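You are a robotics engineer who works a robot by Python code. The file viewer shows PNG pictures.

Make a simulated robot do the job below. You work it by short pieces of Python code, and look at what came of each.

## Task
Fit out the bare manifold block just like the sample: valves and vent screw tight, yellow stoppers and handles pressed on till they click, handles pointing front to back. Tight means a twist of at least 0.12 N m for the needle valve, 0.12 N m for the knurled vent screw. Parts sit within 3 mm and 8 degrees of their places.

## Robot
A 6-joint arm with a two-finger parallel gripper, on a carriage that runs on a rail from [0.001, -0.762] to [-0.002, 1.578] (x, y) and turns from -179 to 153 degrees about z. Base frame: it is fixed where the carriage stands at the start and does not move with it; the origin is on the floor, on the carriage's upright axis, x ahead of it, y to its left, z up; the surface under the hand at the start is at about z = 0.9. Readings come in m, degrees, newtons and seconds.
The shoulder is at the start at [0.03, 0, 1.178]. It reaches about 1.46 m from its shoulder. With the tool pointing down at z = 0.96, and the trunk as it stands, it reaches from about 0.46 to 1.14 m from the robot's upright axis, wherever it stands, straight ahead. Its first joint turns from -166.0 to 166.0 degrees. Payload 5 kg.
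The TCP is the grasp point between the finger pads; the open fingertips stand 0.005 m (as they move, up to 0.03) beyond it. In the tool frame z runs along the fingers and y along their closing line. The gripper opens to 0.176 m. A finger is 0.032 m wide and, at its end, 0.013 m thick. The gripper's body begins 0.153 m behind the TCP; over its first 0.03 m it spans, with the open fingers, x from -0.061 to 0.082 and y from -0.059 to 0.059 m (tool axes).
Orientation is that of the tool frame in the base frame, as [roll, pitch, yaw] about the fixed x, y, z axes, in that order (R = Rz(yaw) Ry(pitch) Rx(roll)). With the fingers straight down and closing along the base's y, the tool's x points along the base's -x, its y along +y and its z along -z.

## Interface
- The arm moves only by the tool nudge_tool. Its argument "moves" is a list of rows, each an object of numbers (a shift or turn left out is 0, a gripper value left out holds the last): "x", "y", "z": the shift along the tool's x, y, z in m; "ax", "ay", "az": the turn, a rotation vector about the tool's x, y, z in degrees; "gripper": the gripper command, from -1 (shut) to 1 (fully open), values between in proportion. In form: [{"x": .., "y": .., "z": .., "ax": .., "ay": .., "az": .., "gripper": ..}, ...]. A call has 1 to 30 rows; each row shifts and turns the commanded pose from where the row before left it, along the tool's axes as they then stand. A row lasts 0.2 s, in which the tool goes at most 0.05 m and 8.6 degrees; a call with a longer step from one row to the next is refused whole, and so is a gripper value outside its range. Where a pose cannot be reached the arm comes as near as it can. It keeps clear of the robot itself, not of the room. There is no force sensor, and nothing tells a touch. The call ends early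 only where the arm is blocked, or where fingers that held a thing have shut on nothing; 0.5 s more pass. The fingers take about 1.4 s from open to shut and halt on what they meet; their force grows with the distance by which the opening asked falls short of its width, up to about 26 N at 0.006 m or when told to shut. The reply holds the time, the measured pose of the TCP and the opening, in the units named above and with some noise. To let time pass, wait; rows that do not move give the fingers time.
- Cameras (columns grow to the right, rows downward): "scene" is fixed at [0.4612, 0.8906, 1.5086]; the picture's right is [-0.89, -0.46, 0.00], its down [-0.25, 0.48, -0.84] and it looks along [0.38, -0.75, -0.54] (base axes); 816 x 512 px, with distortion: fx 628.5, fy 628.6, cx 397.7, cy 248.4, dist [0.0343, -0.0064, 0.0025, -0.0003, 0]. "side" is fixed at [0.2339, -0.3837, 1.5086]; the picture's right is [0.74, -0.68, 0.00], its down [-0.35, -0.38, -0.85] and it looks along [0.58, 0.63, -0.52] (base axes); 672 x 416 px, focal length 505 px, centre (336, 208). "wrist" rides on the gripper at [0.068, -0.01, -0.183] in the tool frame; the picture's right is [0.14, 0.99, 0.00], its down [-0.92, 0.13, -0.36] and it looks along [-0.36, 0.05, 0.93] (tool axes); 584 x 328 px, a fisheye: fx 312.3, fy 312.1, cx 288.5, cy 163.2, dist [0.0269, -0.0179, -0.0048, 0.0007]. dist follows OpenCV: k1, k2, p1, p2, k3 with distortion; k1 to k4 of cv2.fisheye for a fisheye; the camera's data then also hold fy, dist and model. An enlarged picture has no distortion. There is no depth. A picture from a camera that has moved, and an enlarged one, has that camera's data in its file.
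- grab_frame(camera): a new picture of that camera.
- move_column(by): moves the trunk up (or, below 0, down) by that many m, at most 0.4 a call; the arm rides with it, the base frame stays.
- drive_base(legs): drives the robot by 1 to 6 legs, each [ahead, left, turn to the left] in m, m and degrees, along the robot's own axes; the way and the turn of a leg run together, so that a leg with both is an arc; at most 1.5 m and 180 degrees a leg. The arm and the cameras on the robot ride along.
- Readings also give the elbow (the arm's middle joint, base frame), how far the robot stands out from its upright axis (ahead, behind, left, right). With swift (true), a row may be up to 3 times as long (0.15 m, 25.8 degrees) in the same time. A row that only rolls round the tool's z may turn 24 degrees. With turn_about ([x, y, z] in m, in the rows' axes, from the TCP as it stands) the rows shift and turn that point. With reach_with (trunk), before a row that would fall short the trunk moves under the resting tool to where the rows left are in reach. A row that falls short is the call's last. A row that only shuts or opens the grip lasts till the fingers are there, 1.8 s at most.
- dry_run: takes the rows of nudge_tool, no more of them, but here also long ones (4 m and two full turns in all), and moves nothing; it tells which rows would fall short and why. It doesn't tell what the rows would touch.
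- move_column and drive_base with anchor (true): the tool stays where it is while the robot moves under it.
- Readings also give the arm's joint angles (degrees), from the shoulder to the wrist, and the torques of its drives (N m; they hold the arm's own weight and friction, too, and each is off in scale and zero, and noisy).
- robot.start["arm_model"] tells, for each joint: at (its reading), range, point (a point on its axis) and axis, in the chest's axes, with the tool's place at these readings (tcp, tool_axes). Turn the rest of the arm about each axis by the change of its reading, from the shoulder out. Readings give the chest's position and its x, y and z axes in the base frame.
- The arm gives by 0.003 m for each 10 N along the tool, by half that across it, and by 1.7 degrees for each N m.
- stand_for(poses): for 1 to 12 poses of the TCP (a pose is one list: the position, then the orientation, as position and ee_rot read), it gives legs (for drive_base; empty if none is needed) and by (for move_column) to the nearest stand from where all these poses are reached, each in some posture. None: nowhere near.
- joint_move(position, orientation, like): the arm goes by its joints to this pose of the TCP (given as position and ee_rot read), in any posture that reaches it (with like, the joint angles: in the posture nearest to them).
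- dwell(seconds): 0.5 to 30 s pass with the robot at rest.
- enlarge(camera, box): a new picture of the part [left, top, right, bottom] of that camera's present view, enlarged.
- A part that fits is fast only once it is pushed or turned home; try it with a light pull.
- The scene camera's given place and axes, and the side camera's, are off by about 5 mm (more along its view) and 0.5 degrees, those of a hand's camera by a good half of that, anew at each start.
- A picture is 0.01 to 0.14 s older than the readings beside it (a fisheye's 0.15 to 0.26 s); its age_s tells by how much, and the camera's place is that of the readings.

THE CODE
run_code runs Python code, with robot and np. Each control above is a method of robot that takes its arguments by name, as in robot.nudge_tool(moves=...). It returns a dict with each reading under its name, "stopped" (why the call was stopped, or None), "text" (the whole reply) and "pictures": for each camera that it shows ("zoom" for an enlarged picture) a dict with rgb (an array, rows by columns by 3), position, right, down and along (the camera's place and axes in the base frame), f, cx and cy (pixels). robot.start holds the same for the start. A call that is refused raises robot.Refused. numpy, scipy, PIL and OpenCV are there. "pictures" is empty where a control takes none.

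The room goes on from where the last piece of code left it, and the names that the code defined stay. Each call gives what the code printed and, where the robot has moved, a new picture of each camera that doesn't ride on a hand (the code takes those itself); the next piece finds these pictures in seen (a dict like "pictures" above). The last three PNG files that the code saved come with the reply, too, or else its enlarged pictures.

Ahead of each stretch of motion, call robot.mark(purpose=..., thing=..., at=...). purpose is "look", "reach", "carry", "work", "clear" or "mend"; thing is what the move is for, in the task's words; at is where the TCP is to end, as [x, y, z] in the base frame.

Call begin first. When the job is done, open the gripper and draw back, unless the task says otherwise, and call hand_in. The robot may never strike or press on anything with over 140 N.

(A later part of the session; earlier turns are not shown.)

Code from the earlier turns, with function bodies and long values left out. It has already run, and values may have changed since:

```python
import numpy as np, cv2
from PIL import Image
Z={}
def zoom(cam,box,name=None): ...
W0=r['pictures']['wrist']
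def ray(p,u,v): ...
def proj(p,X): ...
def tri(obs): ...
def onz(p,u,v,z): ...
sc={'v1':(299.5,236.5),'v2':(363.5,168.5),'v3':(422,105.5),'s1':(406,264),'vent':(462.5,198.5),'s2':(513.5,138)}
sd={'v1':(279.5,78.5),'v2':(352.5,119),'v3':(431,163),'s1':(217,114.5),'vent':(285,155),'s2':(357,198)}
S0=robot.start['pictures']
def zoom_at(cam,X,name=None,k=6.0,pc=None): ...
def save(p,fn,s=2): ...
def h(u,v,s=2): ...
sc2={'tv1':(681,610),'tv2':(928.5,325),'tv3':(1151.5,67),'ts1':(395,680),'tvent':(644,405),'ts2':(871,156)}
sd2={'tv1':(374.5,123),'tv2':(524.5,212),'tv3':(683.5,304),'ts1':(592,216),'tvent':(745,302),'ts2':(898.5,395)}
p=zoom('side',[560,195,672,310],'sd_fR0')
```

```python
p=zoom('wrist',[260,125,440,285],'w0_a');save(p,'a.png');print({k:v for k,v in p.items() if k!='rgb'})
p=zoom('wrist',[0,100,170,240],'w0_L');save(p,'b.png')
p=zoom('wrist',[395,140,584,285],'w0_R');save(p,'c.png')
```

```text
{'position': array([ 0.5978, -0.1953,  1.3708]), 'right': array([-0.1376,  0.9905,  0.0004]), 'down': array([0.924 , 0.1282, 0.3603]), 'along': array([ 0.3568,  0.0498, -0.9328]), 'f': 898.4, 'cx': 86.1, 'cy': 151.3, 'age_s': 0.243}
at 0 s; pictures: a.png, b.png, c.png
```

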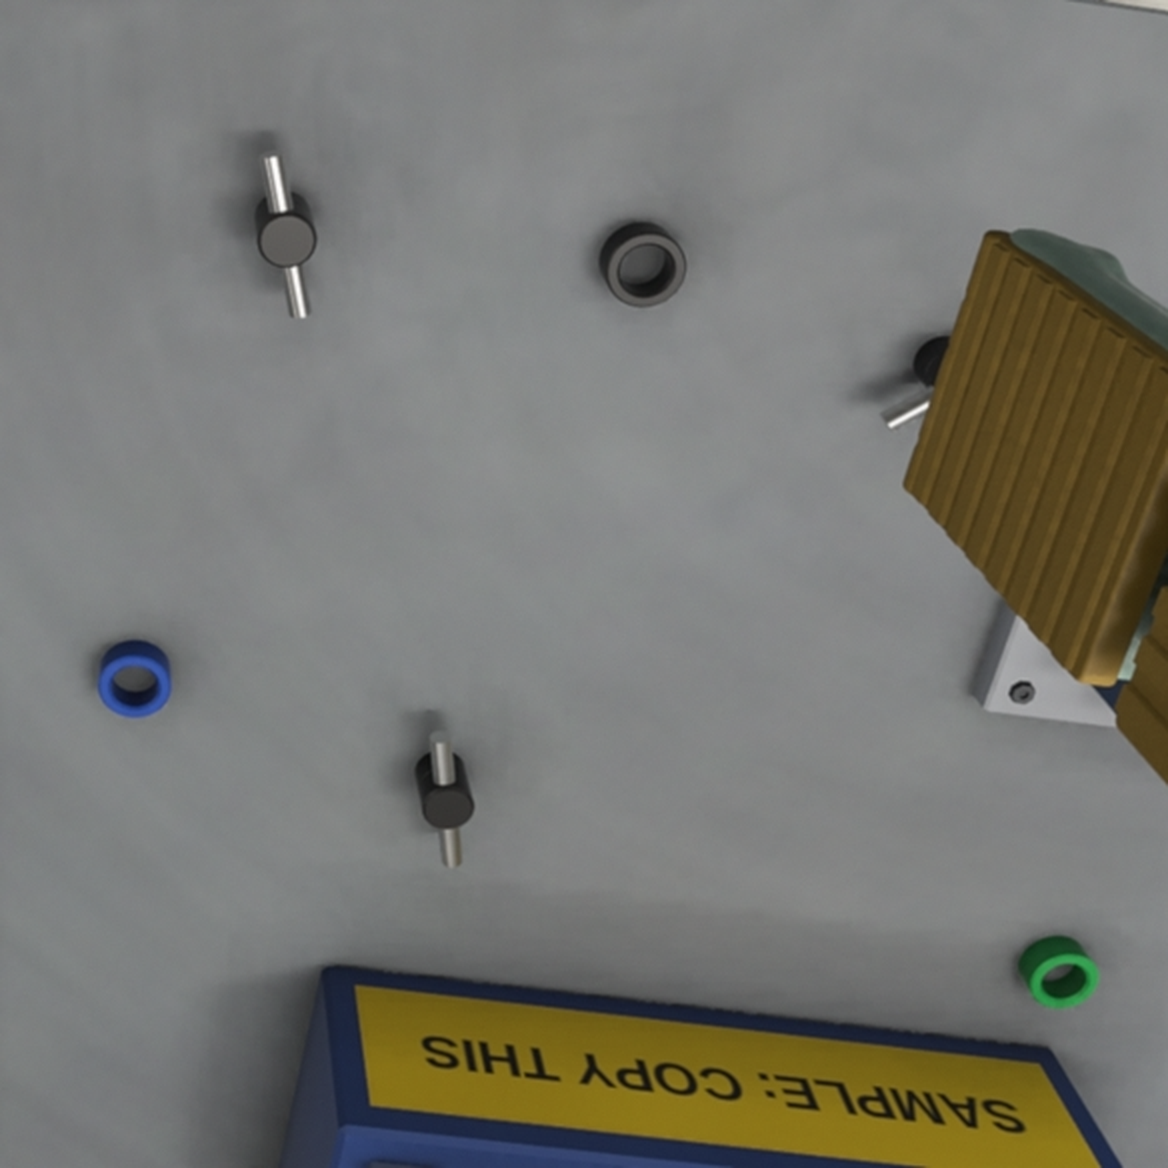

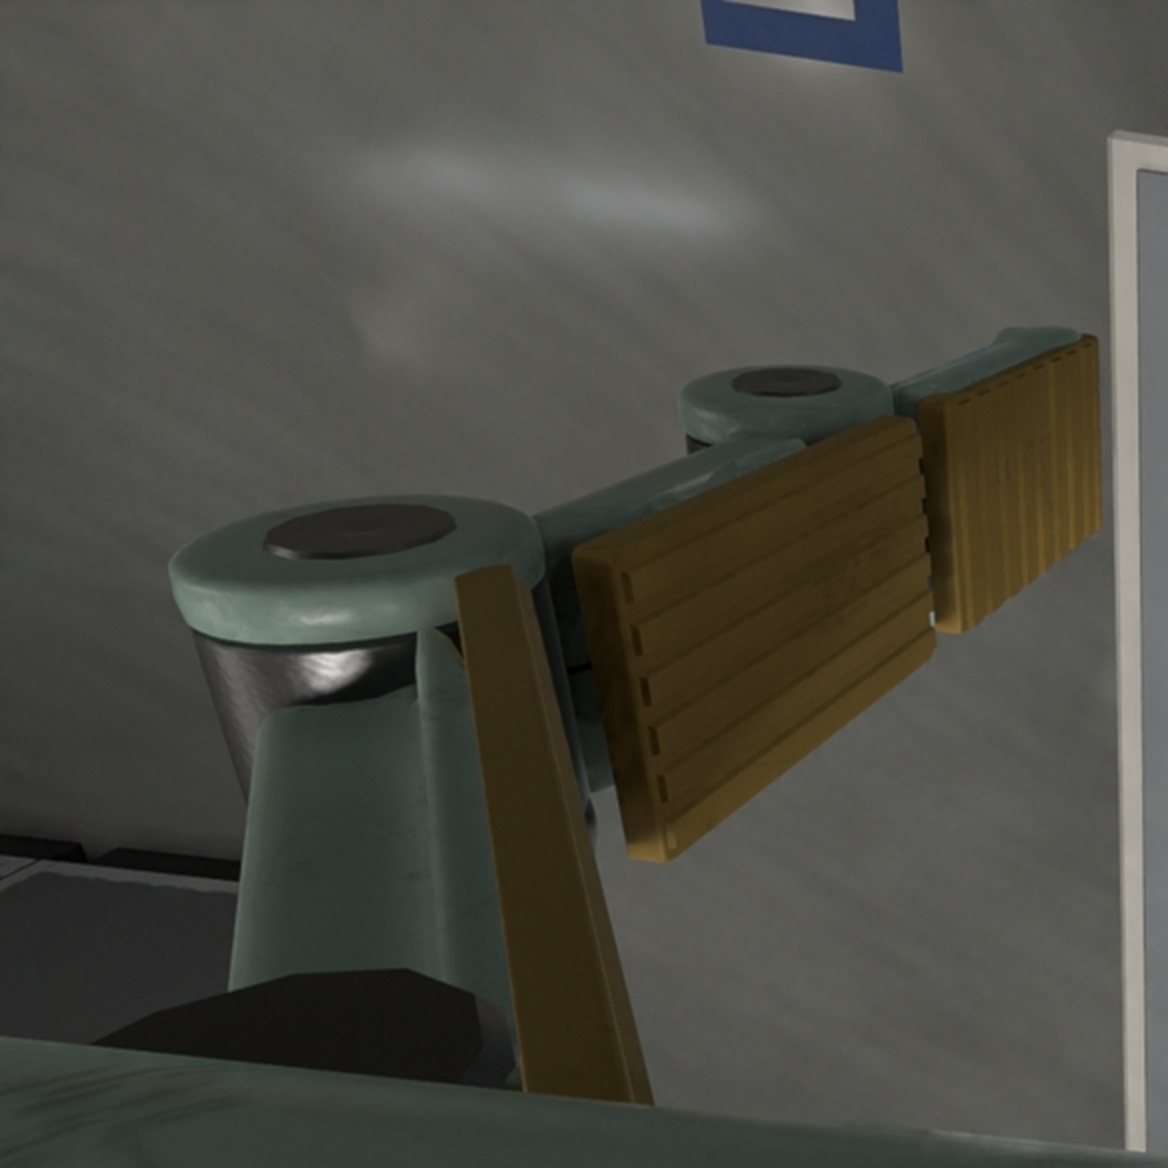

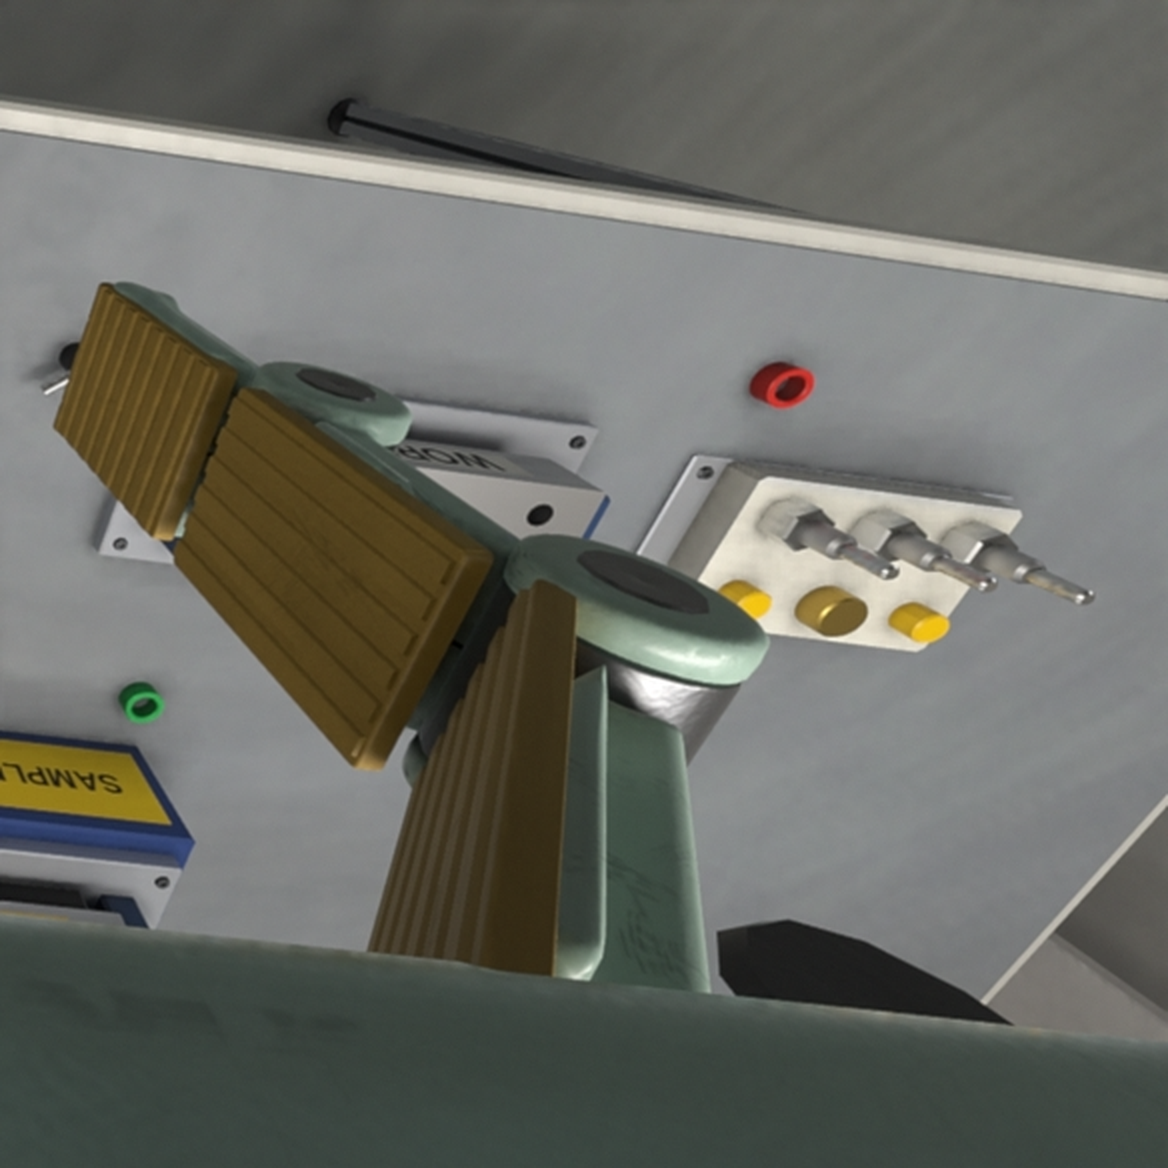

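```python
from scipy.spatial.transform import Rotation as Rot
from scipy.optimize import least_squares, minimize
from scipy.ndimage import map_coordinates, gaussian_filter
for i in range(3):
    r=robot.grab_frame(camera='wrist'); print(r.keys(), r['text'], r['pictures']['wrist']['position'],r['pictures']['wrist']['right'])
def fit_circle(p,uv,z,r0,sig=1.0,fixr=False,arc=None):
    # fit a level circle at height z to image edges; returns centre, radius, centre pixel
    im=p['rgb'].astype(float)
    X0=onz(p,*uv,z)
    th=np.linspace(0,2*np.pi,120,endpoint=False) if arc is None else np.radians(np.linspace(arc[0],arc[1],90))
    def pr(P):
        d=P-p['position'];c=d@p['along'];return p['cx']+p['f']*(d@p['right'])/c,p['cy']+p['f']*(d@p['down'])/c
    q=np.array([0,0,r0*1000.])
    for s in (sig*1.8,sig):
        gx=[gaussian_filter(im[...,k],s,order=(0,1)) for k in range(3)];gy=[gaussian_filter(im[...,k],s,order=(1,0)) for k in range(3)]
        def cost(q):
            rr=r0 if fixr else q[2]/1000
            C=X0+[q[0]/1000,q[1]/1000,0]
            D=np.stack([np.cos(th),np.sin(th),0*th],1);T=np.stack([-np.sin(th),np.cos(th),0*th],1)
            u,v=pr(C+rr*D);u2,v2=pr(C+rr*D+1e-5*T)
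            tx,ty=u2-u,v2-v;n=np.hypot(tx,ty);nx,ny=ty/n,-tx/n
            e=sum((map_coordinates(gx[k],[v,u],order=1)*nx+map_coordinates(gy[k],[v,u],order=1)*ny)**2 for k in range(3))
            return -np.mean(e**0.35)
        q=minimize(cost,q,method='Nelder-Mead',options=dict(initial_simplex=np.vstack([q,q+0.2*np.eye(3)]),xatol=1e-3,fatol=1e-4)).x
    C=X0+[q[0]/1000,q[1]/1000,0]
    return C,(r0 if fixr else q[2]/1000),proj(p,C)
OBS=[] # (name, camname, picture meta, u, v, sigma px)
def meta(p): return {k:v for k,v in p.items() if k!='rgb'}
def add(name,cam,p,uv,s=0.7): OBS.append((name,cam,meta(p),float(uv[0]),float(uv[1]),s))
for k in sc:
    r0={'v':0.0068,'s':0.0052}[k[0]] if k!='vent' else 0.0038
    for cam,p,d in(('scene',Z['sc_work'],sc),('side',Z['sd_work'],sd)):
        C,r_,uv=fit_circle(p,d[k],0.958,r0);print(k,cam,round(r_*2000,2),uv-d[k]);add(k,cam,p,uv,0.4)
for k in sc2:
    r0=0.003 if k in('tv1','tv2','tv3') else (0.012 if k=='tvent' else 0.008)
    for cam,p,d in(('scene',Z['sc_tray'],sc2),('side',Z['sd_tray'],sd2)):
        C,r_,uv=fit_circle(p,h(*d[k]),0.966 if r0==0.003 else 0.928,r0,sig=0.7);print(k,cam,round(r_*2000,2),uv-h(*d[k]))
p=Z['sc_tray']
for name,pts in (('tv1',[(622,934),(709,975),(808,929)]),('tv2',[(867,636),(951,676),(1041,635)]),('tv3',[(1088,371),(1168,405),(1254,368)])):
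    P=[onz(p,*h(*q),0.917) for q in pts]
    for a,b in((0,1),(1,2),(0,2)):
        d=P[b]-P[a];print(name,np.linalg.norm(d).round(4),np.degrees(np.arctan2(d[1],d[0])).round(1))
```

```text
dict_keys(['stopped', 'text', 'taken', 'pictures']) taken [ 0.5978 -0.1953  1.3708] [-0.1376  0.9905  0.0004]
dict_keys(['stopped', 'text', 'taken', 'pictures']) taken [ 0.5978 -0.1953  1.3708] [-0.1376  0.9905  0.0004]
dict_keys(['stopped', 'text', 'taken', 'pictures']) taken [ 0.5978 -0.1953  1.3708] [-0.1376  0.9905  0.0004]
v1 scene 15.35 [ 0.0135 -0.2086]
v1 side 15.12 [-0.3643 -0.5506]
v2 scene 15.33 [-0.24   -0.2972]
v2 side 15.2 [-0.1132 -0.0353]
v3 scene 15.32 [-0.0839  0.0317]
v3 side 15.2 [-0.21   -0.1827]
s1 scene 11.93 [ 0.3404 -0.0904]
s1 side 11.81 [-0.4017 -0.2273]
vent scene 8.34 [-0.3796 -0.0279]
vent side 8.19 [-0.723  -0.4751]
s2 scene 11.94 [0.1729 0.1691]
s2 side 11.8 [-0.3169 -0.6055]
tv1 scene 6.25 [-1.2012 -0.6074]
tv1 side 5.81 [-0.6553 -0.4353]
tv2 scene 6.14 [-0.6014 -0.9973]
tv2 side 5.94 [-0.4728 -1.0647]
tv3 scene 6.0 [-0.1293 -0.54  ]
tv3 side 5.89 [-0.8235 -0.4292]
ts1 scene 16.24 [-1.2541 -1.2122]
ts1 side 18.47 [-0.7554  1.5073]
tvent scene 23.23 [-0.8765 -1.0103]
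tvent side 23.08 [-2.637   0.0972]
ts2 scene 16.2 [-1.2144 -1.092 ]
ts2 side 18.22 [-0.4611  1.4704]
tv1 0.0129 -179.9
tv1 0.0127 -121.5
tv1 0.0223 -150.9
tv2 0.0131 178.3
tv2 0.0124 -121.2
tv2 0.022 -152.4
tv3 0.0127 179.3
tv3 0.0126 -121.9
tv3 0.0221 -151.4
at 0 s; pictures: none, as the robot has not moved
```

```python
def Rm(rpy): return Rot.from_euler('xyz',rpy,degrees=True).as_matrix()
def camR(p): 
    M=np.stack([p['right'],p['down'],p['along']],1);U,_,Vt=np.linalg.svd(M);return U@Vt
R0=Rm(robot.start['ee_rot']);P0=np.array(robot.start['position'])
print('cam in tool',R0.T@(W0['position']-P0));print(R0.T@camR(W0))
Rn=np.diag([-1.,1,-1]);print(Rn.T@(W0['position']-P0));print(Rn.T@camR(W0))
for k in sc2:
    r0=0.003 if k in('tv1','tv2','tv3') else (0.0116 if k=='tvent' else 0.008)
    for cam,p,d in(('scene',Z['sc_tray'],sc2),('side',Z['sd_tray'],sd2)):
        C,r_,uv=fit_circle(p,h(*d[k]),0.966 if r0==0.003 else 0.928,r0,sig=0.6,fixr=True);print(k,cam,uv-h(*d[k]));add(k,cam,p,uv,0.8)
for k,a,b,w,z,r0 in (('blue',(304,80),(597,211),(135,686),0.91,0.0075),('black',(549.5,307),(198,234),(645,269),0.91,0.0075),('hA',(149,150),(444.5,77),(448,806),0.923,0.007),('hB',(635.5,164),(385.5,338),(287,240),0.923,0.007),('hC',(409,398),(78,106),None,0.923,0.007)):
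    add(k,'scene',Z['sc_loose'],a,0.9);add(k,'side',Z['sd_loose'],b,0.9)
    if w: add(k,'wrist',Z['w0_a'],h(*w),0.6)
add('green','scene',Z['sc_work'],(183.5,123.5));add('green','side',Z['sd_work'],(599,154));add('green','wrist',Z['w0_a'],h(1064,980))
add('red','side',Z['sd_tray'],h(488,757));add('red','wrist',Z['w0_R'],h(790,388))
add('s1','wrist',Z['w0_R'],h(540,515));add('tvent','wrist',Z['w0_R'],h(847,616));add('ts1','wrist',Z['w0_R'],h(934,628))
add('scrA','wrist',Z['w0_a'],h(1023,694));add('scrA','side',Z['sd_work'],(540.5,271))
add('scrB','wrist',Z['w0_R'],h(579,442));add('scrB','side',Z['sd_work'],(121.5,166));add('scrB','scene',Z['sc_work'],(382.5,458.5))
add('scrC','side',Z['sd_work'],(411,353.5));add('scrC','scene',Z['sc_work'],(600,178))
p=zoom('scene',[320,380,456,465],'sc_red');save(p,'a.png',1)
for nm,ob in (('A+',[(Z['sd_fL0'],*h(537,471)),(Z['w0_R'],*h(337,384)),(Z['sc_f0'],*h(912,679))]),('B+',[(Z['sd_fL0'],*h(560,150)),(Z['w0_R'],*h(644,582)),(Z['sc_f0'],*h(977,271))]),
 ('A-',[(Z['sd_fR0'],*h(915,538)),(Z['w0_L'],*h(786,381)),(Z['sc_f0'],*h(1262,296))]),('B-',[(Z['sd_fR0'],*h(1048,197)),(Z['w0_L'],*h(361,530))]),
 ('tip+near',[(Z['sd_fL0'],*h(613,776)),(Z['w0_a'],*h(988,232))]),('tip+far',[(Z['sd_fL0'],*h(743,700)),(Z['w0_a'],*h(904,487))]),
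 ('tip-near',[(Z['sc_f0'],*h(1172,636)),(Z['w0_L'],*h(1097,337))]),('tip-far',[(Z['sc_f0'],*h(955,608)),(Z['w0_L'],*h(1102,530))])):
    X,e=tri(ob);print(nm,R0.T@(X-P0),np.array(e))
```

```text
cam in tool [ 0.0684 -0.01   -0.1817]
[[ 0.1393 -0.9244 -0.3551]
 [ 0.9903  0.1304  0.0489]
 [ 0.0011 -0.3584  0.9335]]
[ 0.0687 -0.0102 -0.1816]
[[ 0.1376 -0.924  -0.3568]
 [ 0.9905  0.1282  0.0499]
 [-0.0003 -0.3603  0.9328]]
tv1 scene [-1.0768 -0.2571]
tv1 side [-0.5776 -0.4948]
tv2 scene [-0.5838 -0.937 ]
tv2 side [-0.4299 -1.0863]
tv3 scene [-0.1296 -0.5813]
tv3 side [-0.6841 -0.4977]
ts1 scene [-1.3146 -0.9715]
ts1 side [-1.7045 -0.4374]
tvent scene [-0.8596 -0.9807]
tvent side [-2.5178  0.1166]
ts2 scene [-1.2451 -0.9646]
ts2 side [-0.4131 -0.4819]
A+ [ 0.0173  0.1086 -0.0376] [0.004  0.0022 0.0023]
B+ [ 0.0172  0.1104 -0.0879] [0.0037 0.0016 0.0024]
A- [ 0.0182 -0.1047 -0.0395] [0.0041 0.0032 0.0042]
B- [ 0.0211 -0.105  -0.0942] [0.0013 0.0013]
tip+near [ 0.0201  0.0856 -0.0011] [0.0015 0.0015]
tip+far [-0.0101  0.0849 -0.0017] [0.0016 0.0016]
tip-near [ 0.0163 -0.0927  0.012 ] [0.0007 0.0007]
tip-far [-0.0164 -0.0927  0.0121] [0.0002 0.0002]
at 0 s; pictures: a.png
```

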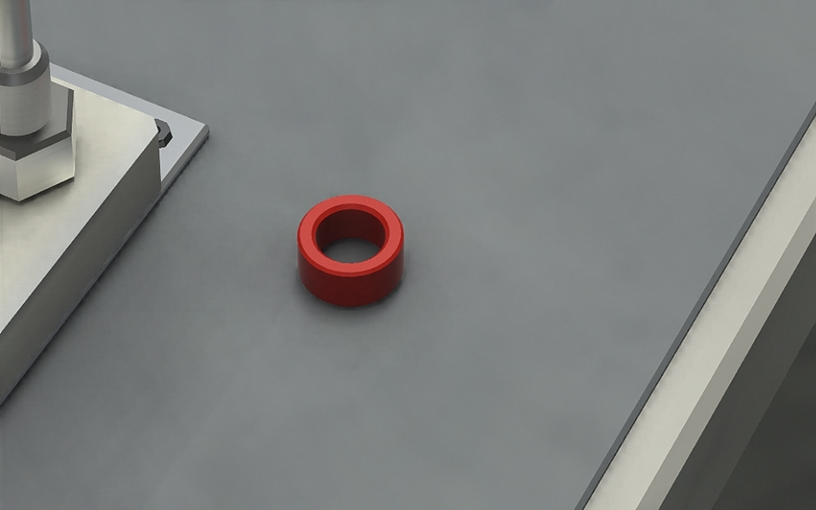

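```python
add('red','scene',Z['sc_red'],(350.5,234))
STOPS={0:dict(P=P0,R=R0,gap=0.1758,g='open')}
OB=[(n,c,p,u,v,s,0) for n,c,p,u,v,s in OBS]
def add(name,cam,p,uv,s=0.7,stop=0): OB.append((name,cam,meta(p),float(uv[0]),float(uv[1]),s,stop))
for nm,ob in (('A+',[('sd_fL0',537,471),('w0_R',337,384),('sc_f0',912,679)]),('B+',[('sd_fL0',560,150),('w0_R',641,581),('sc_f0',977,271)]),
 ('A-',[('sd_fR0',915,538),('w0_L',786,381),('sc_f0',1262,296)]),('B-',[('sd_fR0',1048,197),('w0_L',365,529)]),
 ('T+n',[('sd_fL0',613,776),('w0_a',988,232)]),('T+f',[('sd_fL0',743,700),('w0_a',904,487)]),
 ('T-n',[('sc_f0',1172,636),('w0_L',1097,337)]),('T-f',[('sc_f0',955,608),('w0_L',1102,530)])):
    for z,u,v in ob:
        add('@'+nm,{'sd':'side','sc':'scene','w0':'wrist'}[z[:2]],Z[z],h(u,v),2.0 if nm[0]=='T' else 1.2)
MT=np.array([0.0684,-0.01,-0.1817]);MR=R0.T@camR(W0)
LEVEL=[['v1','v2','v3','s1','s2','vent'],['tv1','tv2','tv3'],['ts1','ts2'],['blue','black','green','red'],['hA','hB','hC'],['scrA','scrB','scrC']]
PAR={}
def rv(v): return Rot.from_rotvec(v).as_matrix()
def toolpose(stop,par=None):
    par=par or PAR;s=STOPS[stop];d=par.get(('stop',stop),np.zeros(6))
    return s['P']+d[:3],rv(d[3:])@s['R']
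def campose(cam,stop,par=None):
    par=par or PAR;d=par[('cam',cam)]
    if cam=='wrist':
        P,R=toolpose(stop,par);return P+R@(MT+MR@d[:3]),R@MR@rv(d[3:])
    R=CR0[cam];return S0[cam]['position']+R@d[:3],R@rv(d[3:])
CR0={c:camR(S0[c]) for c in('scene','side')}
def cal(p,cam,stop=None):
    o,R=campose(cam,stop);q=dict(p);q.update(position=o,right=R[:,0],down=R[:,1],along=R[:,2]);return q
def toolpt(n,stop,par):
    s=STOPS[stop];g=par[('grip',s['g'])];f=par[('feat',n[1])];sg=1 if n[2]=='+' else -1
    x=f[0]*(-1 if n[-1]=='f' else 1)
    return np.array([x,sg*(s['gap']/2+f[1]+g[0]+g[3]*(f[2]-0.005))+g[2],f[2]+g[1]])
def norm_uv(p,u,v):
    q=dict(p);q.update(position=np.zeros(3),right=np.array([1.,0,0]),down=np.array([0,1.,0]),along=np.array([0,0,1.]));d=ray(q,u,v)[1];return d[:2]/d[2]
def BA(verbose=True):
    for c in('scene','side','wrist'): PAR.setdefault(('cam',c),np.zeros(6))
    PAR.setdefault(('feat','A'),np.array([0.018,0.106,-0.038]));PAR.setdefault(('feat','B'),np.array([0.018,0.107,-0.088]));PAR.setdefault(('feat','T'),np.array([0.016,0.001,0.005]))
    for n,c,p,u,v,s,st in OB:
        PAR.setdefault(('stop',st),np.zeros(6))
        if n[0]=='@': PAR.setdefault(('grip',STOPS[st]['g']),np.zeros(4))
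        elif ('pt',n) not in PAR: PAR[('pt',n)]=tri([(cal(o[2],o[1],o[6]),o[3],o[4]) for o in OB if o[0]==n])[0]
    keys=list(PAR);sz=np.cumsum([0]+[len(PAR[k]) for k in keys])
    NU=[norm_uv(o[2],o[3],o[4]) for o in OB]
    def un(x): return {k:x[sz[i]:sz[i+1]] for i,k in enumerate(keys)}
    def res(x):
        par=un(x);out=[];cc={};tc={}
        for (n,c,p,u,v,s,st),nu in zip(OB,NU):
            key=(c,st if c=='wrist' else 0)
            if key not in cc: cc[key]=campose(c,st,par)
            o,R=cc[key]
            if n[0]=='@':
                if st not in tc: tc[st]=toolpose(st,par)
                P,Rt=tc[st];X=P+Rt@toolpt(n,st,par)
            else: X=par[('pt',n)]
            d=R.T@(X-o);out.append((d[:2]/d[2]-nu)*p['f']/s)
        for k in keys:
            if k[0]=='cam': out.append(par[k]/(np.array([.004,.004,.008,.007,.007,.007])*(0.55 if k[1]=='wrist' else 1)))
            if k[0]=='stop': out.append(par[k]/np.array([.0003]*3+[.0015]*3))
            if k[0]=='grip': out.append(par[k]/(np.array([.0001,.00001,.0003,.0001]) if k[1]=='open' else np.array([.001,.05,.0003,.02])))
        out.append((par[('feat','T')]-[.016,.001,.005])/[.001,.001,.001])
        for L in LEVEL:
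            z=np.array([par[('pt',n)][2] for n in L]);out.append((z-z.mean())/0.0001)
        return np.concatenate(out)
    x0=np.concatenate([PAR[k] for k in keys])
    sol=least_squares(res,x0,x_scale=0.001,loss='soft_l1',f_scale=2.0)
    PAR.update(un(sol.x));sd_=un(np.sqrt(np.diag(np.linalg.pinv(sol.jac.T@sol.jac))))
    r=res(sol.x)[:2*len(OB)].reshape(-1,2)
    print('rms',np.sqrt((r**2).mean()))
    for o,e in zip(OB,r):
        if np.abs(e).max()>2.5: print(' big',o[0],o[1],o[6],e)
    if verbose:
        for k in keys: print(k,np.round(PAR[k]*1000,2),'+-',np.round(sd_[k]*1000,2))
BA()
```

```text
rms 0.3718179006387964
('cam', 'scene') [-0.74 -2.61  3.1   1.71  3.36 -4.52] +- [2.24 2.05 5.37 1.05 1.62 1.43]
('cam', 'side') [-0.63  2.26 -4.71 -0.47  0.7   5.03] +- [1.42 1.16 2.83 1.13 1.79 1.19]
('cam', 'wrist') [ 0.56  1.67 -1.16 -5.45  2.07 -3.65] +- [0.46 0.55 1.35 1.9  1.52 0.92]
('feat', 'A') [ 17.52  19.1  -40.04] +- [0.34 0.57 1.03]
('feat', 'B') [ 17.4   20.28 -90.17] +- [0.38 0.58 1.09]
('feat', 'T') [16.    1.32  5.2 ] +- [0.23 0.52 0.94]
('stop', 0) [ 0.    0.01 -0.   -0.95 -0.46  0.34] +- [0.3  0.3  0.3  1.04 1.46 1.37]
('pt', 'v1') [841.67 265.92 959.72] +- [1.25 2.34 1.63]
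('pt', 'v2') [841.72 211.59 959.7 ] +- [1.2  2.08 1.63]
('pt', 'v3') [841.74 157.16 959.71] +- [1.16 1.83 1.63]
('pt', 's1') [794.34 261.9  959.71] +- [1.08 2.3  1.63]
('pt', 'vent') [794.37 211.6  959.7 ] +- [1.03 2.06 1.63]
('pt', 's2') [794.43 161.2  959.68] +- [0.99 1.82 1.62]
('pt', 'tv1') [797.15 533.64 967.87] +- [1.43 3.62 1.64]
('pt', 'tv2') [797.18 483.33 967.87] +- [1.36 3.38 1.64]
('pt', 'tv3') [797.16 433.07 967.85] +- [1.29 3.14 1.64]
('pt', 'ts1') [845.41 533.68 929.72] +- [1.57 3.65 1.8 ]
('pt', 'tvent') [845.46 483.34 929.75] +- [1.52 3.4  1.81]
('pt', 'ts2') [845.58 432.97 929.68] +- [1.46 3.16 1.8 ]
('pt', 'blue') [ 905.21 -162.    906.78] +- [1.4  0.76 1.84]
('pt', 'black') [751.36 -40.49 906.79] +- [0.78 0.93 1.84]
('pt', 'hA') [927.96 -61.97 916.76] +- [1.51 0.99 1.8 ]
('pt', 'hB') [ 753.5  -141.3   916.74] +- [0.75 0.64 1.79]
('pt', 'hC') [769.48  53.65 916.77] +- [0.89 1.37 1.79]
('pt', 'green') [973.37 153.56 906.76] +- [1.78 1.9  1.84]
('pt', 'red') [731.52 410.98 906.76] +- [1.14 3.01 1.84]
('pt', 'scrA') [868.36 104.86 908.75] +- [1.33 1.63 1.83]
('pt', 'scrB') [775.32 318.12 908.77] +- [1.13 2.58 1.83]
('pt', 'scrC') [775.43 104.7  908.74] +- [0.94 1.58 1.83]
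('grip', 'open') [0. 0. 0. 0.] +- [0.1  0.01 0.3  0.1 ]
at 0 s; pictures: none, as the robot has not moved
```

```python
def PT(n): return PAR[('pt',n)].copy()
a=cal(Z['sc_samp'],'scene');b=cal(Z['sd_samp'],'side')
for n,u,w in (('hb',(503,408),(429,88)),('hg',(725,278),(722,188)),('hr',(932,159),(1037,296)),('s1',(825,775),(247,442)),('s2',(1199,521),(794,657)),('vent',(1019,644),(511,545)),('cornerNL',(822,946),(59,487)),('cornerNR',(1374,555),(879,821))):
    print(n,*tri([(a,*h(*u)),(b,*h(*w))]))
def circ(im,p,C,r,col=(0,255,255),s=2,n=72,ph=0):
    th=np.linspace(0,2*np.pi,n+1)+ph
    pts=np.array([proj(p,np.array(C)+[r*np.cos(t),r*np.sin(t),0]) for t in th]);pts=((pts+0.5)*s-0.5)
    cv2.polylines(im,[np.round(pts*16).astype(np.int32)],False,col,1,cv2.LINE_AA,4)
def big(p,s=2): return np.ascontiguousarray(np.array(Image.fromarray(p['rgb']).resize((int(p['rgb'].shape[1]*s),int(p['rgb'].shape[0]*s)),Image.LANCZOS)))
a=cal(Z['sc_tray'],'scene');b=cal(Z['sd_tray'],'side')
print('tray corner',*tri([(a,*h(1378,277)),(b,*h(696,616))]),*tri([(a,*h(864,70)),(b,*h(1049,460))]))
im=big(a)
for n in('tv1','tv2','tv3'):
    C=PT(n)
    circ(im,a,C,0.003);circ(im,a,C-[0,0,0.0013],0.0042);circ(im,a,C-[0,0,0.0225],0.007);circ(im,a,C-[0,0,0.037],0.007)
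    circ(im,a,C-[0,0,0.038],0.0127,n=6);circ(im,a,C-[0,0,0.049],0.0127,n=6)
for n,r_ in(('ts1',.009),('ts2',.009),('tvent',.0126)):
    C=PT(n);circ(im,a,C-[0,0,0.001],r_);circ(im,a,C-[0,0,0.011],r_)
Image.fromarray(im).save('a.png')
a=cal(Z['sc_loose'],'scene');im=big(a)
for n in('blue','black'):
    C=PT(n);circ(im,a,C,0.0078);circ(im,a,C-[0,0,.001],0.0115);circ(im,a,C-[0,0,.0095],0.0115)
for n in('hA','hB','hC'):
    C=PT(n);circ(im,a,C-[0,0,.001],0.0085);circ(im,a,C-[0,0,.0195],0.0085)
Image.fromarray(im).save('b.png')
```

```text
hb [1.0933 0.0948 1.0905] [np.float64(0.0002923431360409791), np.float64(0.00029234313604078403)]
hg [1.0935 0.0404 1.0906] [np.float64(0.00029229860338568633), np.float64(0.0002922986033859163)]
hr [ 1.0936 -0.0142  1.0904] [np.float64(0.00040567998514168344), np.float64(0.0004056799851417516)]
s1 [1.046  0.0906 1.0424] [np.float64(0.0001500276422506955), np.float64(0.0001500276422505531)]
s2 [ 1.046  -0.0098  1.0425] [np.float64(0.0001789259096566847), np.float64(0.00017892590965634217)]
vent [1.0459 0.0405 1.0426] [np.float64(0.0002524296608508226), np.float64(0.00025242966085064323)]
cornerNL [1.0307 0.1154 1.03  ] [np.float64(8.810531021308181e-05), np.float64(8.810531021329178e-05)]
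cornerNR [ 1.0309 -0.0355  1.03  ] [np.float64(0.00019359260999342784), np.float64(0.00019359260999384046)]
tray corner [0.7791 0.4103 0.9173] [np.float64(0.00011884228324328215), np.float64(0.00011884228324321516)] [0.864  0.41   0.9172] [np.float64(9.969581292481197e-05), np.float64(9.969581292474229e-05)]
at 0 s; pictures: a.png, b.png
```

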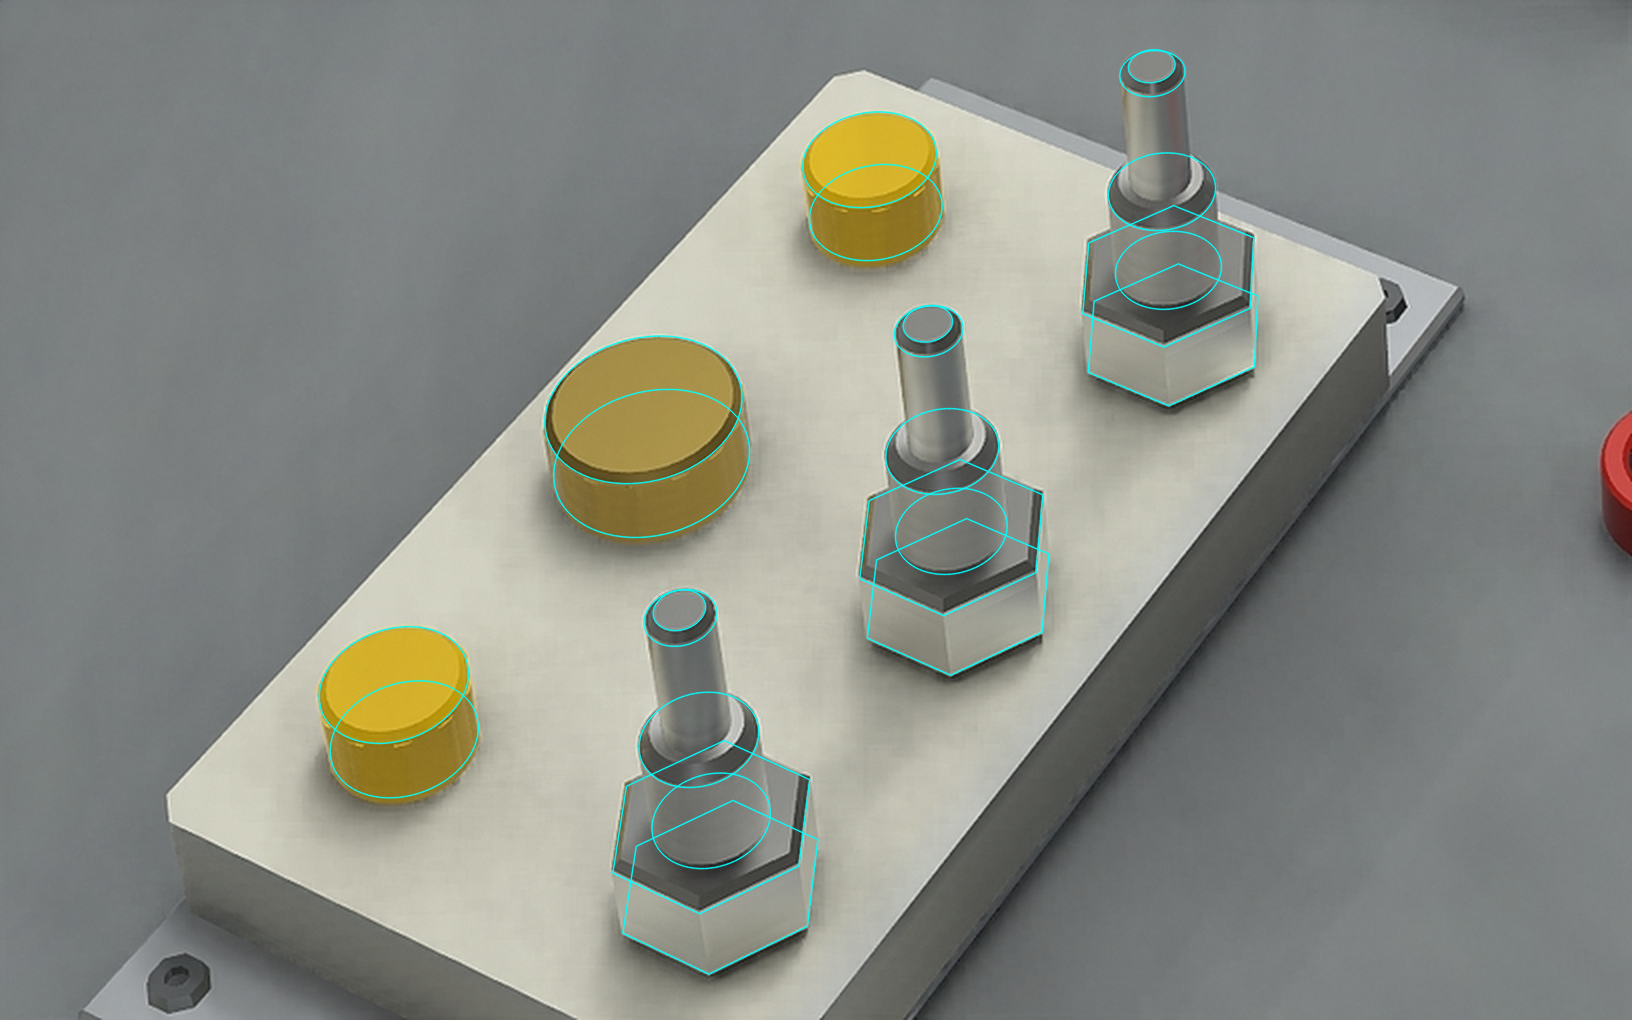

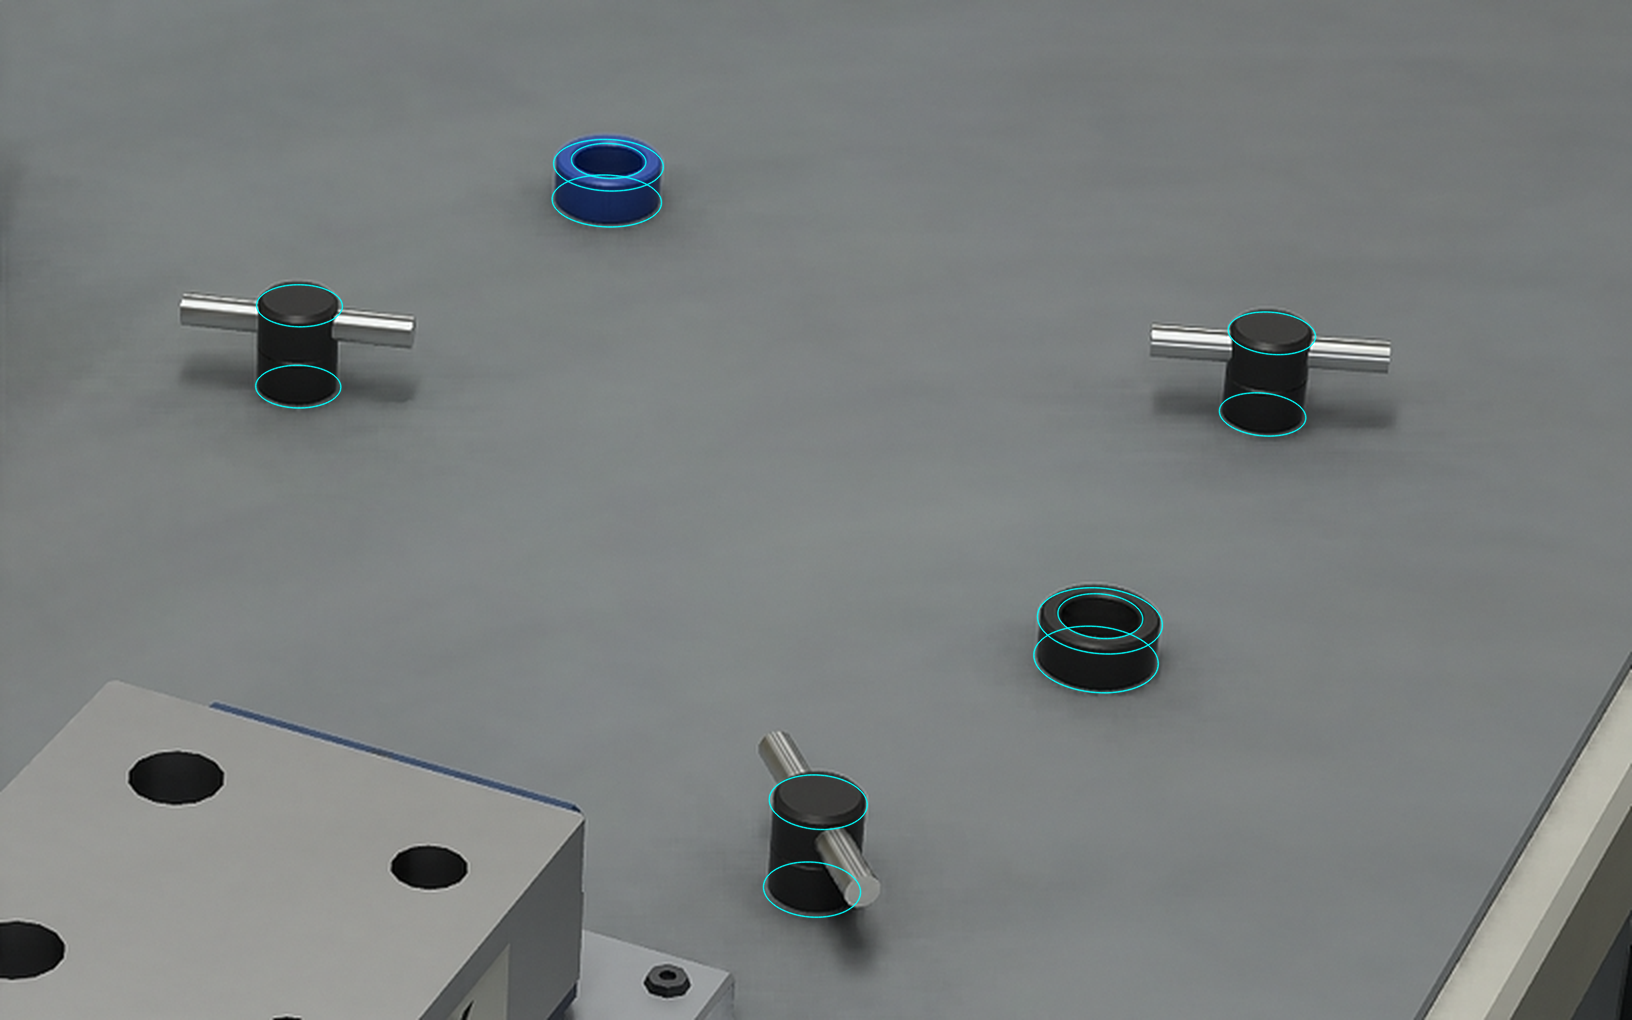

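```python
def Rpsi(psi): return Rot.from_euler('z',psi,degrees=True).as_matrix()@Rn
CMD=dict(P=np.array([0.6662,-0.185,1.1883]),psi=0.0,gap=0.176)
LOG=[]
def g_of(gap): return float(np.clip(gap/0.176*2-1,-1,1))
def rows_to(poses,gaps=None):
    P=CMD['P'].copy();psi=CMD['psi'];rows=[]
    for i,q in enumerate(poses):
        d=Rpsi(psi).T@(np.array(q[:3])-P)
        row={k:float(round(v,6)) for k,v in zip('xyz',d) if abs(v)>5e-7}
        if abs(q[3]-psi)>1e-6: row['az']=float(-(q[3]-psi))
        if gaps is not None and gaps[i] is not None: row['gripper']=g_of(gaps[i])
        if not row: row={'x':0.0}
        rows.append(row);P=np.array(q[:3],float);psi=q[3]
    return rows
def report(r):
    P=np.array(r['position']);R=Rm(r['ee_rot']);e=Rot.from_matrix(R@Rpsi(CMD['psi']).T).as_rotvec(degrees=True)
    print('t',r['t'],'stopped',r['stopped'],'cmd',CMD['P'],round(CMD['psi'],1),'err mm',np.round((P-CMD['P'])*1000,1),'rot err',np.round(e,2),'gap',r['finger_gap'])
    print('   j',r['joint angles'],'tq',r['joint torques'],'chest',r['chest position'])
def send(poses,gaps=None,**kw):
    global LAST
    for i in range(0,len(poses),30):
        ps=poses[i:i+30];gs=None if gaps is None else gaps[i:i+30]
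        r=robot.nudge_tool(moves=rows_to(ps,gs),**kw)
        CMD['P']=np.array(ps[-1][:3],float);CMD['psi']=float(ps[-1][3])
        if gs is not None:
            for g in gs:
                if g is not None: CMD['gap']=g
        LAST=r;LOG.append((dict(CMD),{k:v for k,v in r.items() if k!='pictures'}));report(r)
        if r['stopped']: print(r['text']);raise RuntimeError('stopped')
    return r
def plan(wps,vmax=0.045,wmax=8.3,blend=0.02,acc=0.3,vend=None):
    # wps: [x,y,z,psi(,speed limit m/row on the leg to it)]; rounded corners, ramped speed
    W=[np.r_[CMD['P'],CMD['psi']]]+[np.array(w[:4],float) for w in wps];V=[w[4] if len(w)>4 else vmax for w in wps]
    pts=[W[0]];vl=[V[0]]
    def line(b,v):
        a=pts[-1]
        for t in np.linspace(0,1,150)[1:]: pts.append(a+(b-a)*t);vl.append(v)
    for i in range(1,len(W)-1):
        a,b,c=W[i-1],W[i],W[i+1];l1=np.linalg.norm((b-a)[:3]);l2=np.linalg.norm((c-b)[:3])
        p=b+(a-b)*min(0.48,blend/max(l1,1e-9));q=b+(c-b)*min(0.48,blend/max(l2,1e-9))
        line(p,V[i-1])
        for t in np.linspace(0,1,60)[1:]: pts.append((1-t)**2*p+2*t*(1-t)*b+t*t*q);vl.append((1-t)*V[i-1]+t*V[i])
    line(W[-1],V[-1]);pts=np.array(pts);vl=np.array(vl)
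    d=np.diff(pts,axis=0);dl=np.linalg.norm(d[:,:3],axis=1);ds=np.maximum(np.maximum(dl/vmax,np.abs(d[:,3])/wmax),1e-9)
    v=np.r_[0,np.minimum(1,ds/np.maximum(dl/vl[1:],1e-12))];v[-1]=0
    for i in range(len(ds)): v[i+1]=min(v[i+1],np.sqrt(v[i]**2+2*acc*ds[i]))
    for i in range(len(ds)-1,-1,-1): v[i]=min(v[i],np.sqrt(v[i+1]**2+2*acc*ds[i]))
    T=np.r_[0,np.cumsum(2*ds/(v[1:]+v[:-1]))];n=int(np.ceil(T[-1]))
    return [np.array([np.interp(t,T,pts[:,k]) for k in range(4)]) for t in np.linspace(0,T[-1],n+1)[1:]]
def go(wps,gap=None,gap_from=0,**kw):
    ps=plan(wps,**kw);gaps=None
    if gap is not None: gaps=[gap if i>=gap_from else None for i in range(len(ps))]
    print('rows',len(ps));return send(ps,gaps)
def grip(gap):
    global LAST
    r=robot.nudge_tool(moves=[{'gripper':g_of(gap)}]);CMD['gap']=gap;LAST=r;LOG.append((dict(CMD),{k:v for k,v in r.items() if k!='pictures'}));report(r);return r
T=PT('tv3')
ps=plan([[T[0],T[1],1.02,120]]);print(len(ps))
print(robot.dry_run(moves=rows_to(ps))['text'])
robot.mark(purpose='reach',thing='needle valve',at=[float(T[0]),float(T[1]),0.95])
r=go([[T[0],T[1],1.02,120]],gap=0.036,gap_from=3)
print(r['pictures'].keys())
w=robot.grab_frame(camera='wrist')['pictures']['wrist'];print(meta(w));save(w,'a.png')
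```

```text
18
every row is in reach
rows 18
t 4.0 stopped None cmd [0.7972 0.4331 1.02  ] 120.0 err mm [-0.9 -0.7 -0.4] rot err [-0.65  0.32 -0.  ] gap 0.0358
   j [-29.6, 44.5, 0.0, 84.2, -0.4, 51.9, -90.2] tq [0.06, -74.03, 1.6, -28.57, -0.1, 0.2, -0.12] chest [0.0003, 0.0001, 1.1772]
dict_keys([])
{'position': array([0.8384, 0.3795, 1.2024]), 'right': array([-0.7886, -0.6148,  0.0073]), 'down': array([-0.5717,  0.7376,  0.3592]), 'along': array([-0.2262,  0.2791, -0.9332]), 'f': 312.3, 'cx': 288.5, 'cy': 163.2, 'fy': 312.1, 'dist': array([ 0.0269, -0.0179, -0.0048,  0.0007]), 'model': 'fisheye', 'age_s': 0.225}
at 4 s; pictures: scene, side, a.png
```

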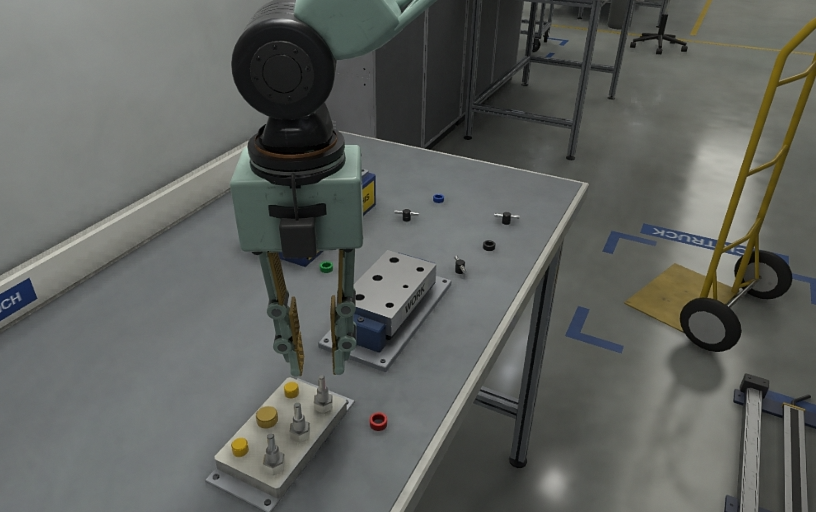

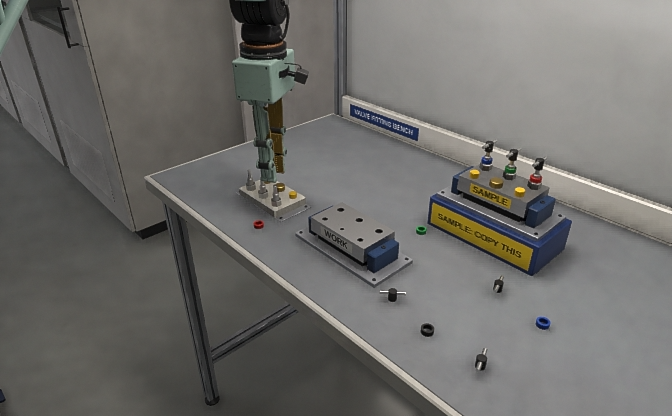

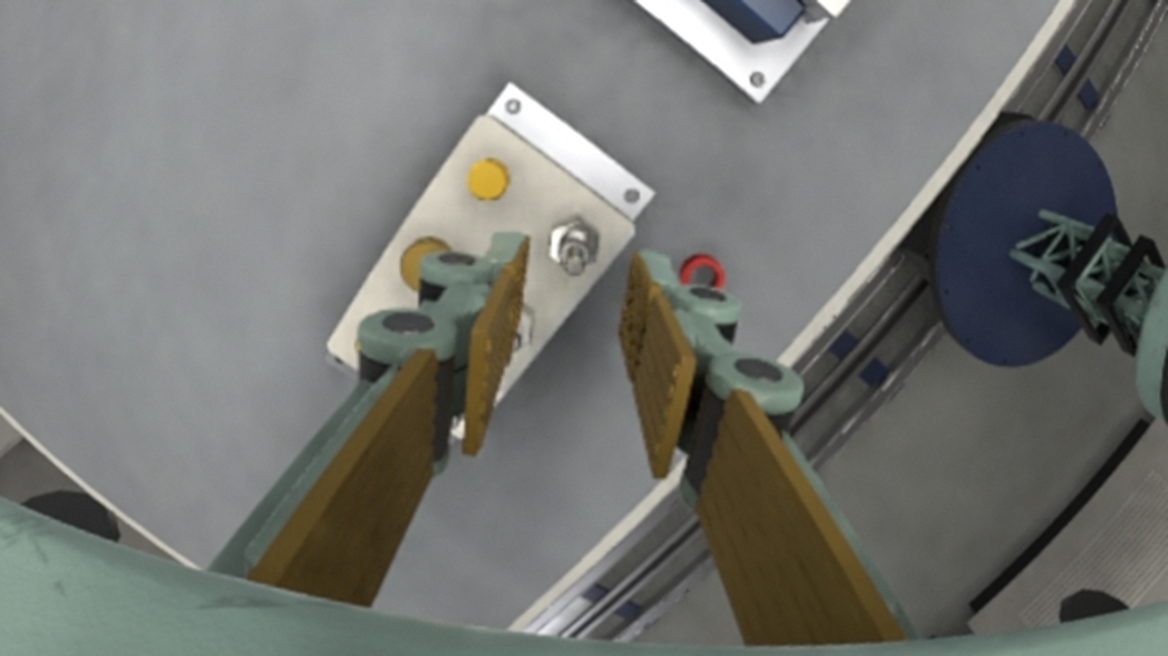

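```python
MR=Rn.T@camR(W0);MT=Rn.T@(W0['position']-np.array([0.6662,-0.185,1.1883]));print(MT)
STOPS[0].update(P=np.array([0.6662,-0.185,1.1883]),R=Rn)
def tool_from_cam(w):
    R=camR(w)@MR.T;return w['position']-R@MT,R
P,R=tool_from_cam(w);print(P,(P-CMD['P'])*1000,Rot.from_matrix(R@Rpsi(CMD['psi']).T).as_rotvec(degrees=True),LAST['position'])
STOPS[1]=dict(P=P,R=R,gap=0.036,g='g36')
p=zoom('wrist',[190,25,410,245],'w1');save(p,'a.png',2.5)
p=zoom('scene',[248,295,384,380],'sc1');save(p,'b.png')
p=zoom('side',[215,118,327,187],'sd1');save(p,'c.png')
```

```text
[ 0.0684 -0.0103 -0.1825]
[0.7944 0.4326 1.0198] [-2.7797 -0.4597 -0.1694] [-0.2969  0.2739  0.033 ] [0.7963, 0.4324, 1.0196]
at 4 s; pictures: a.png, b.png, c.png
```

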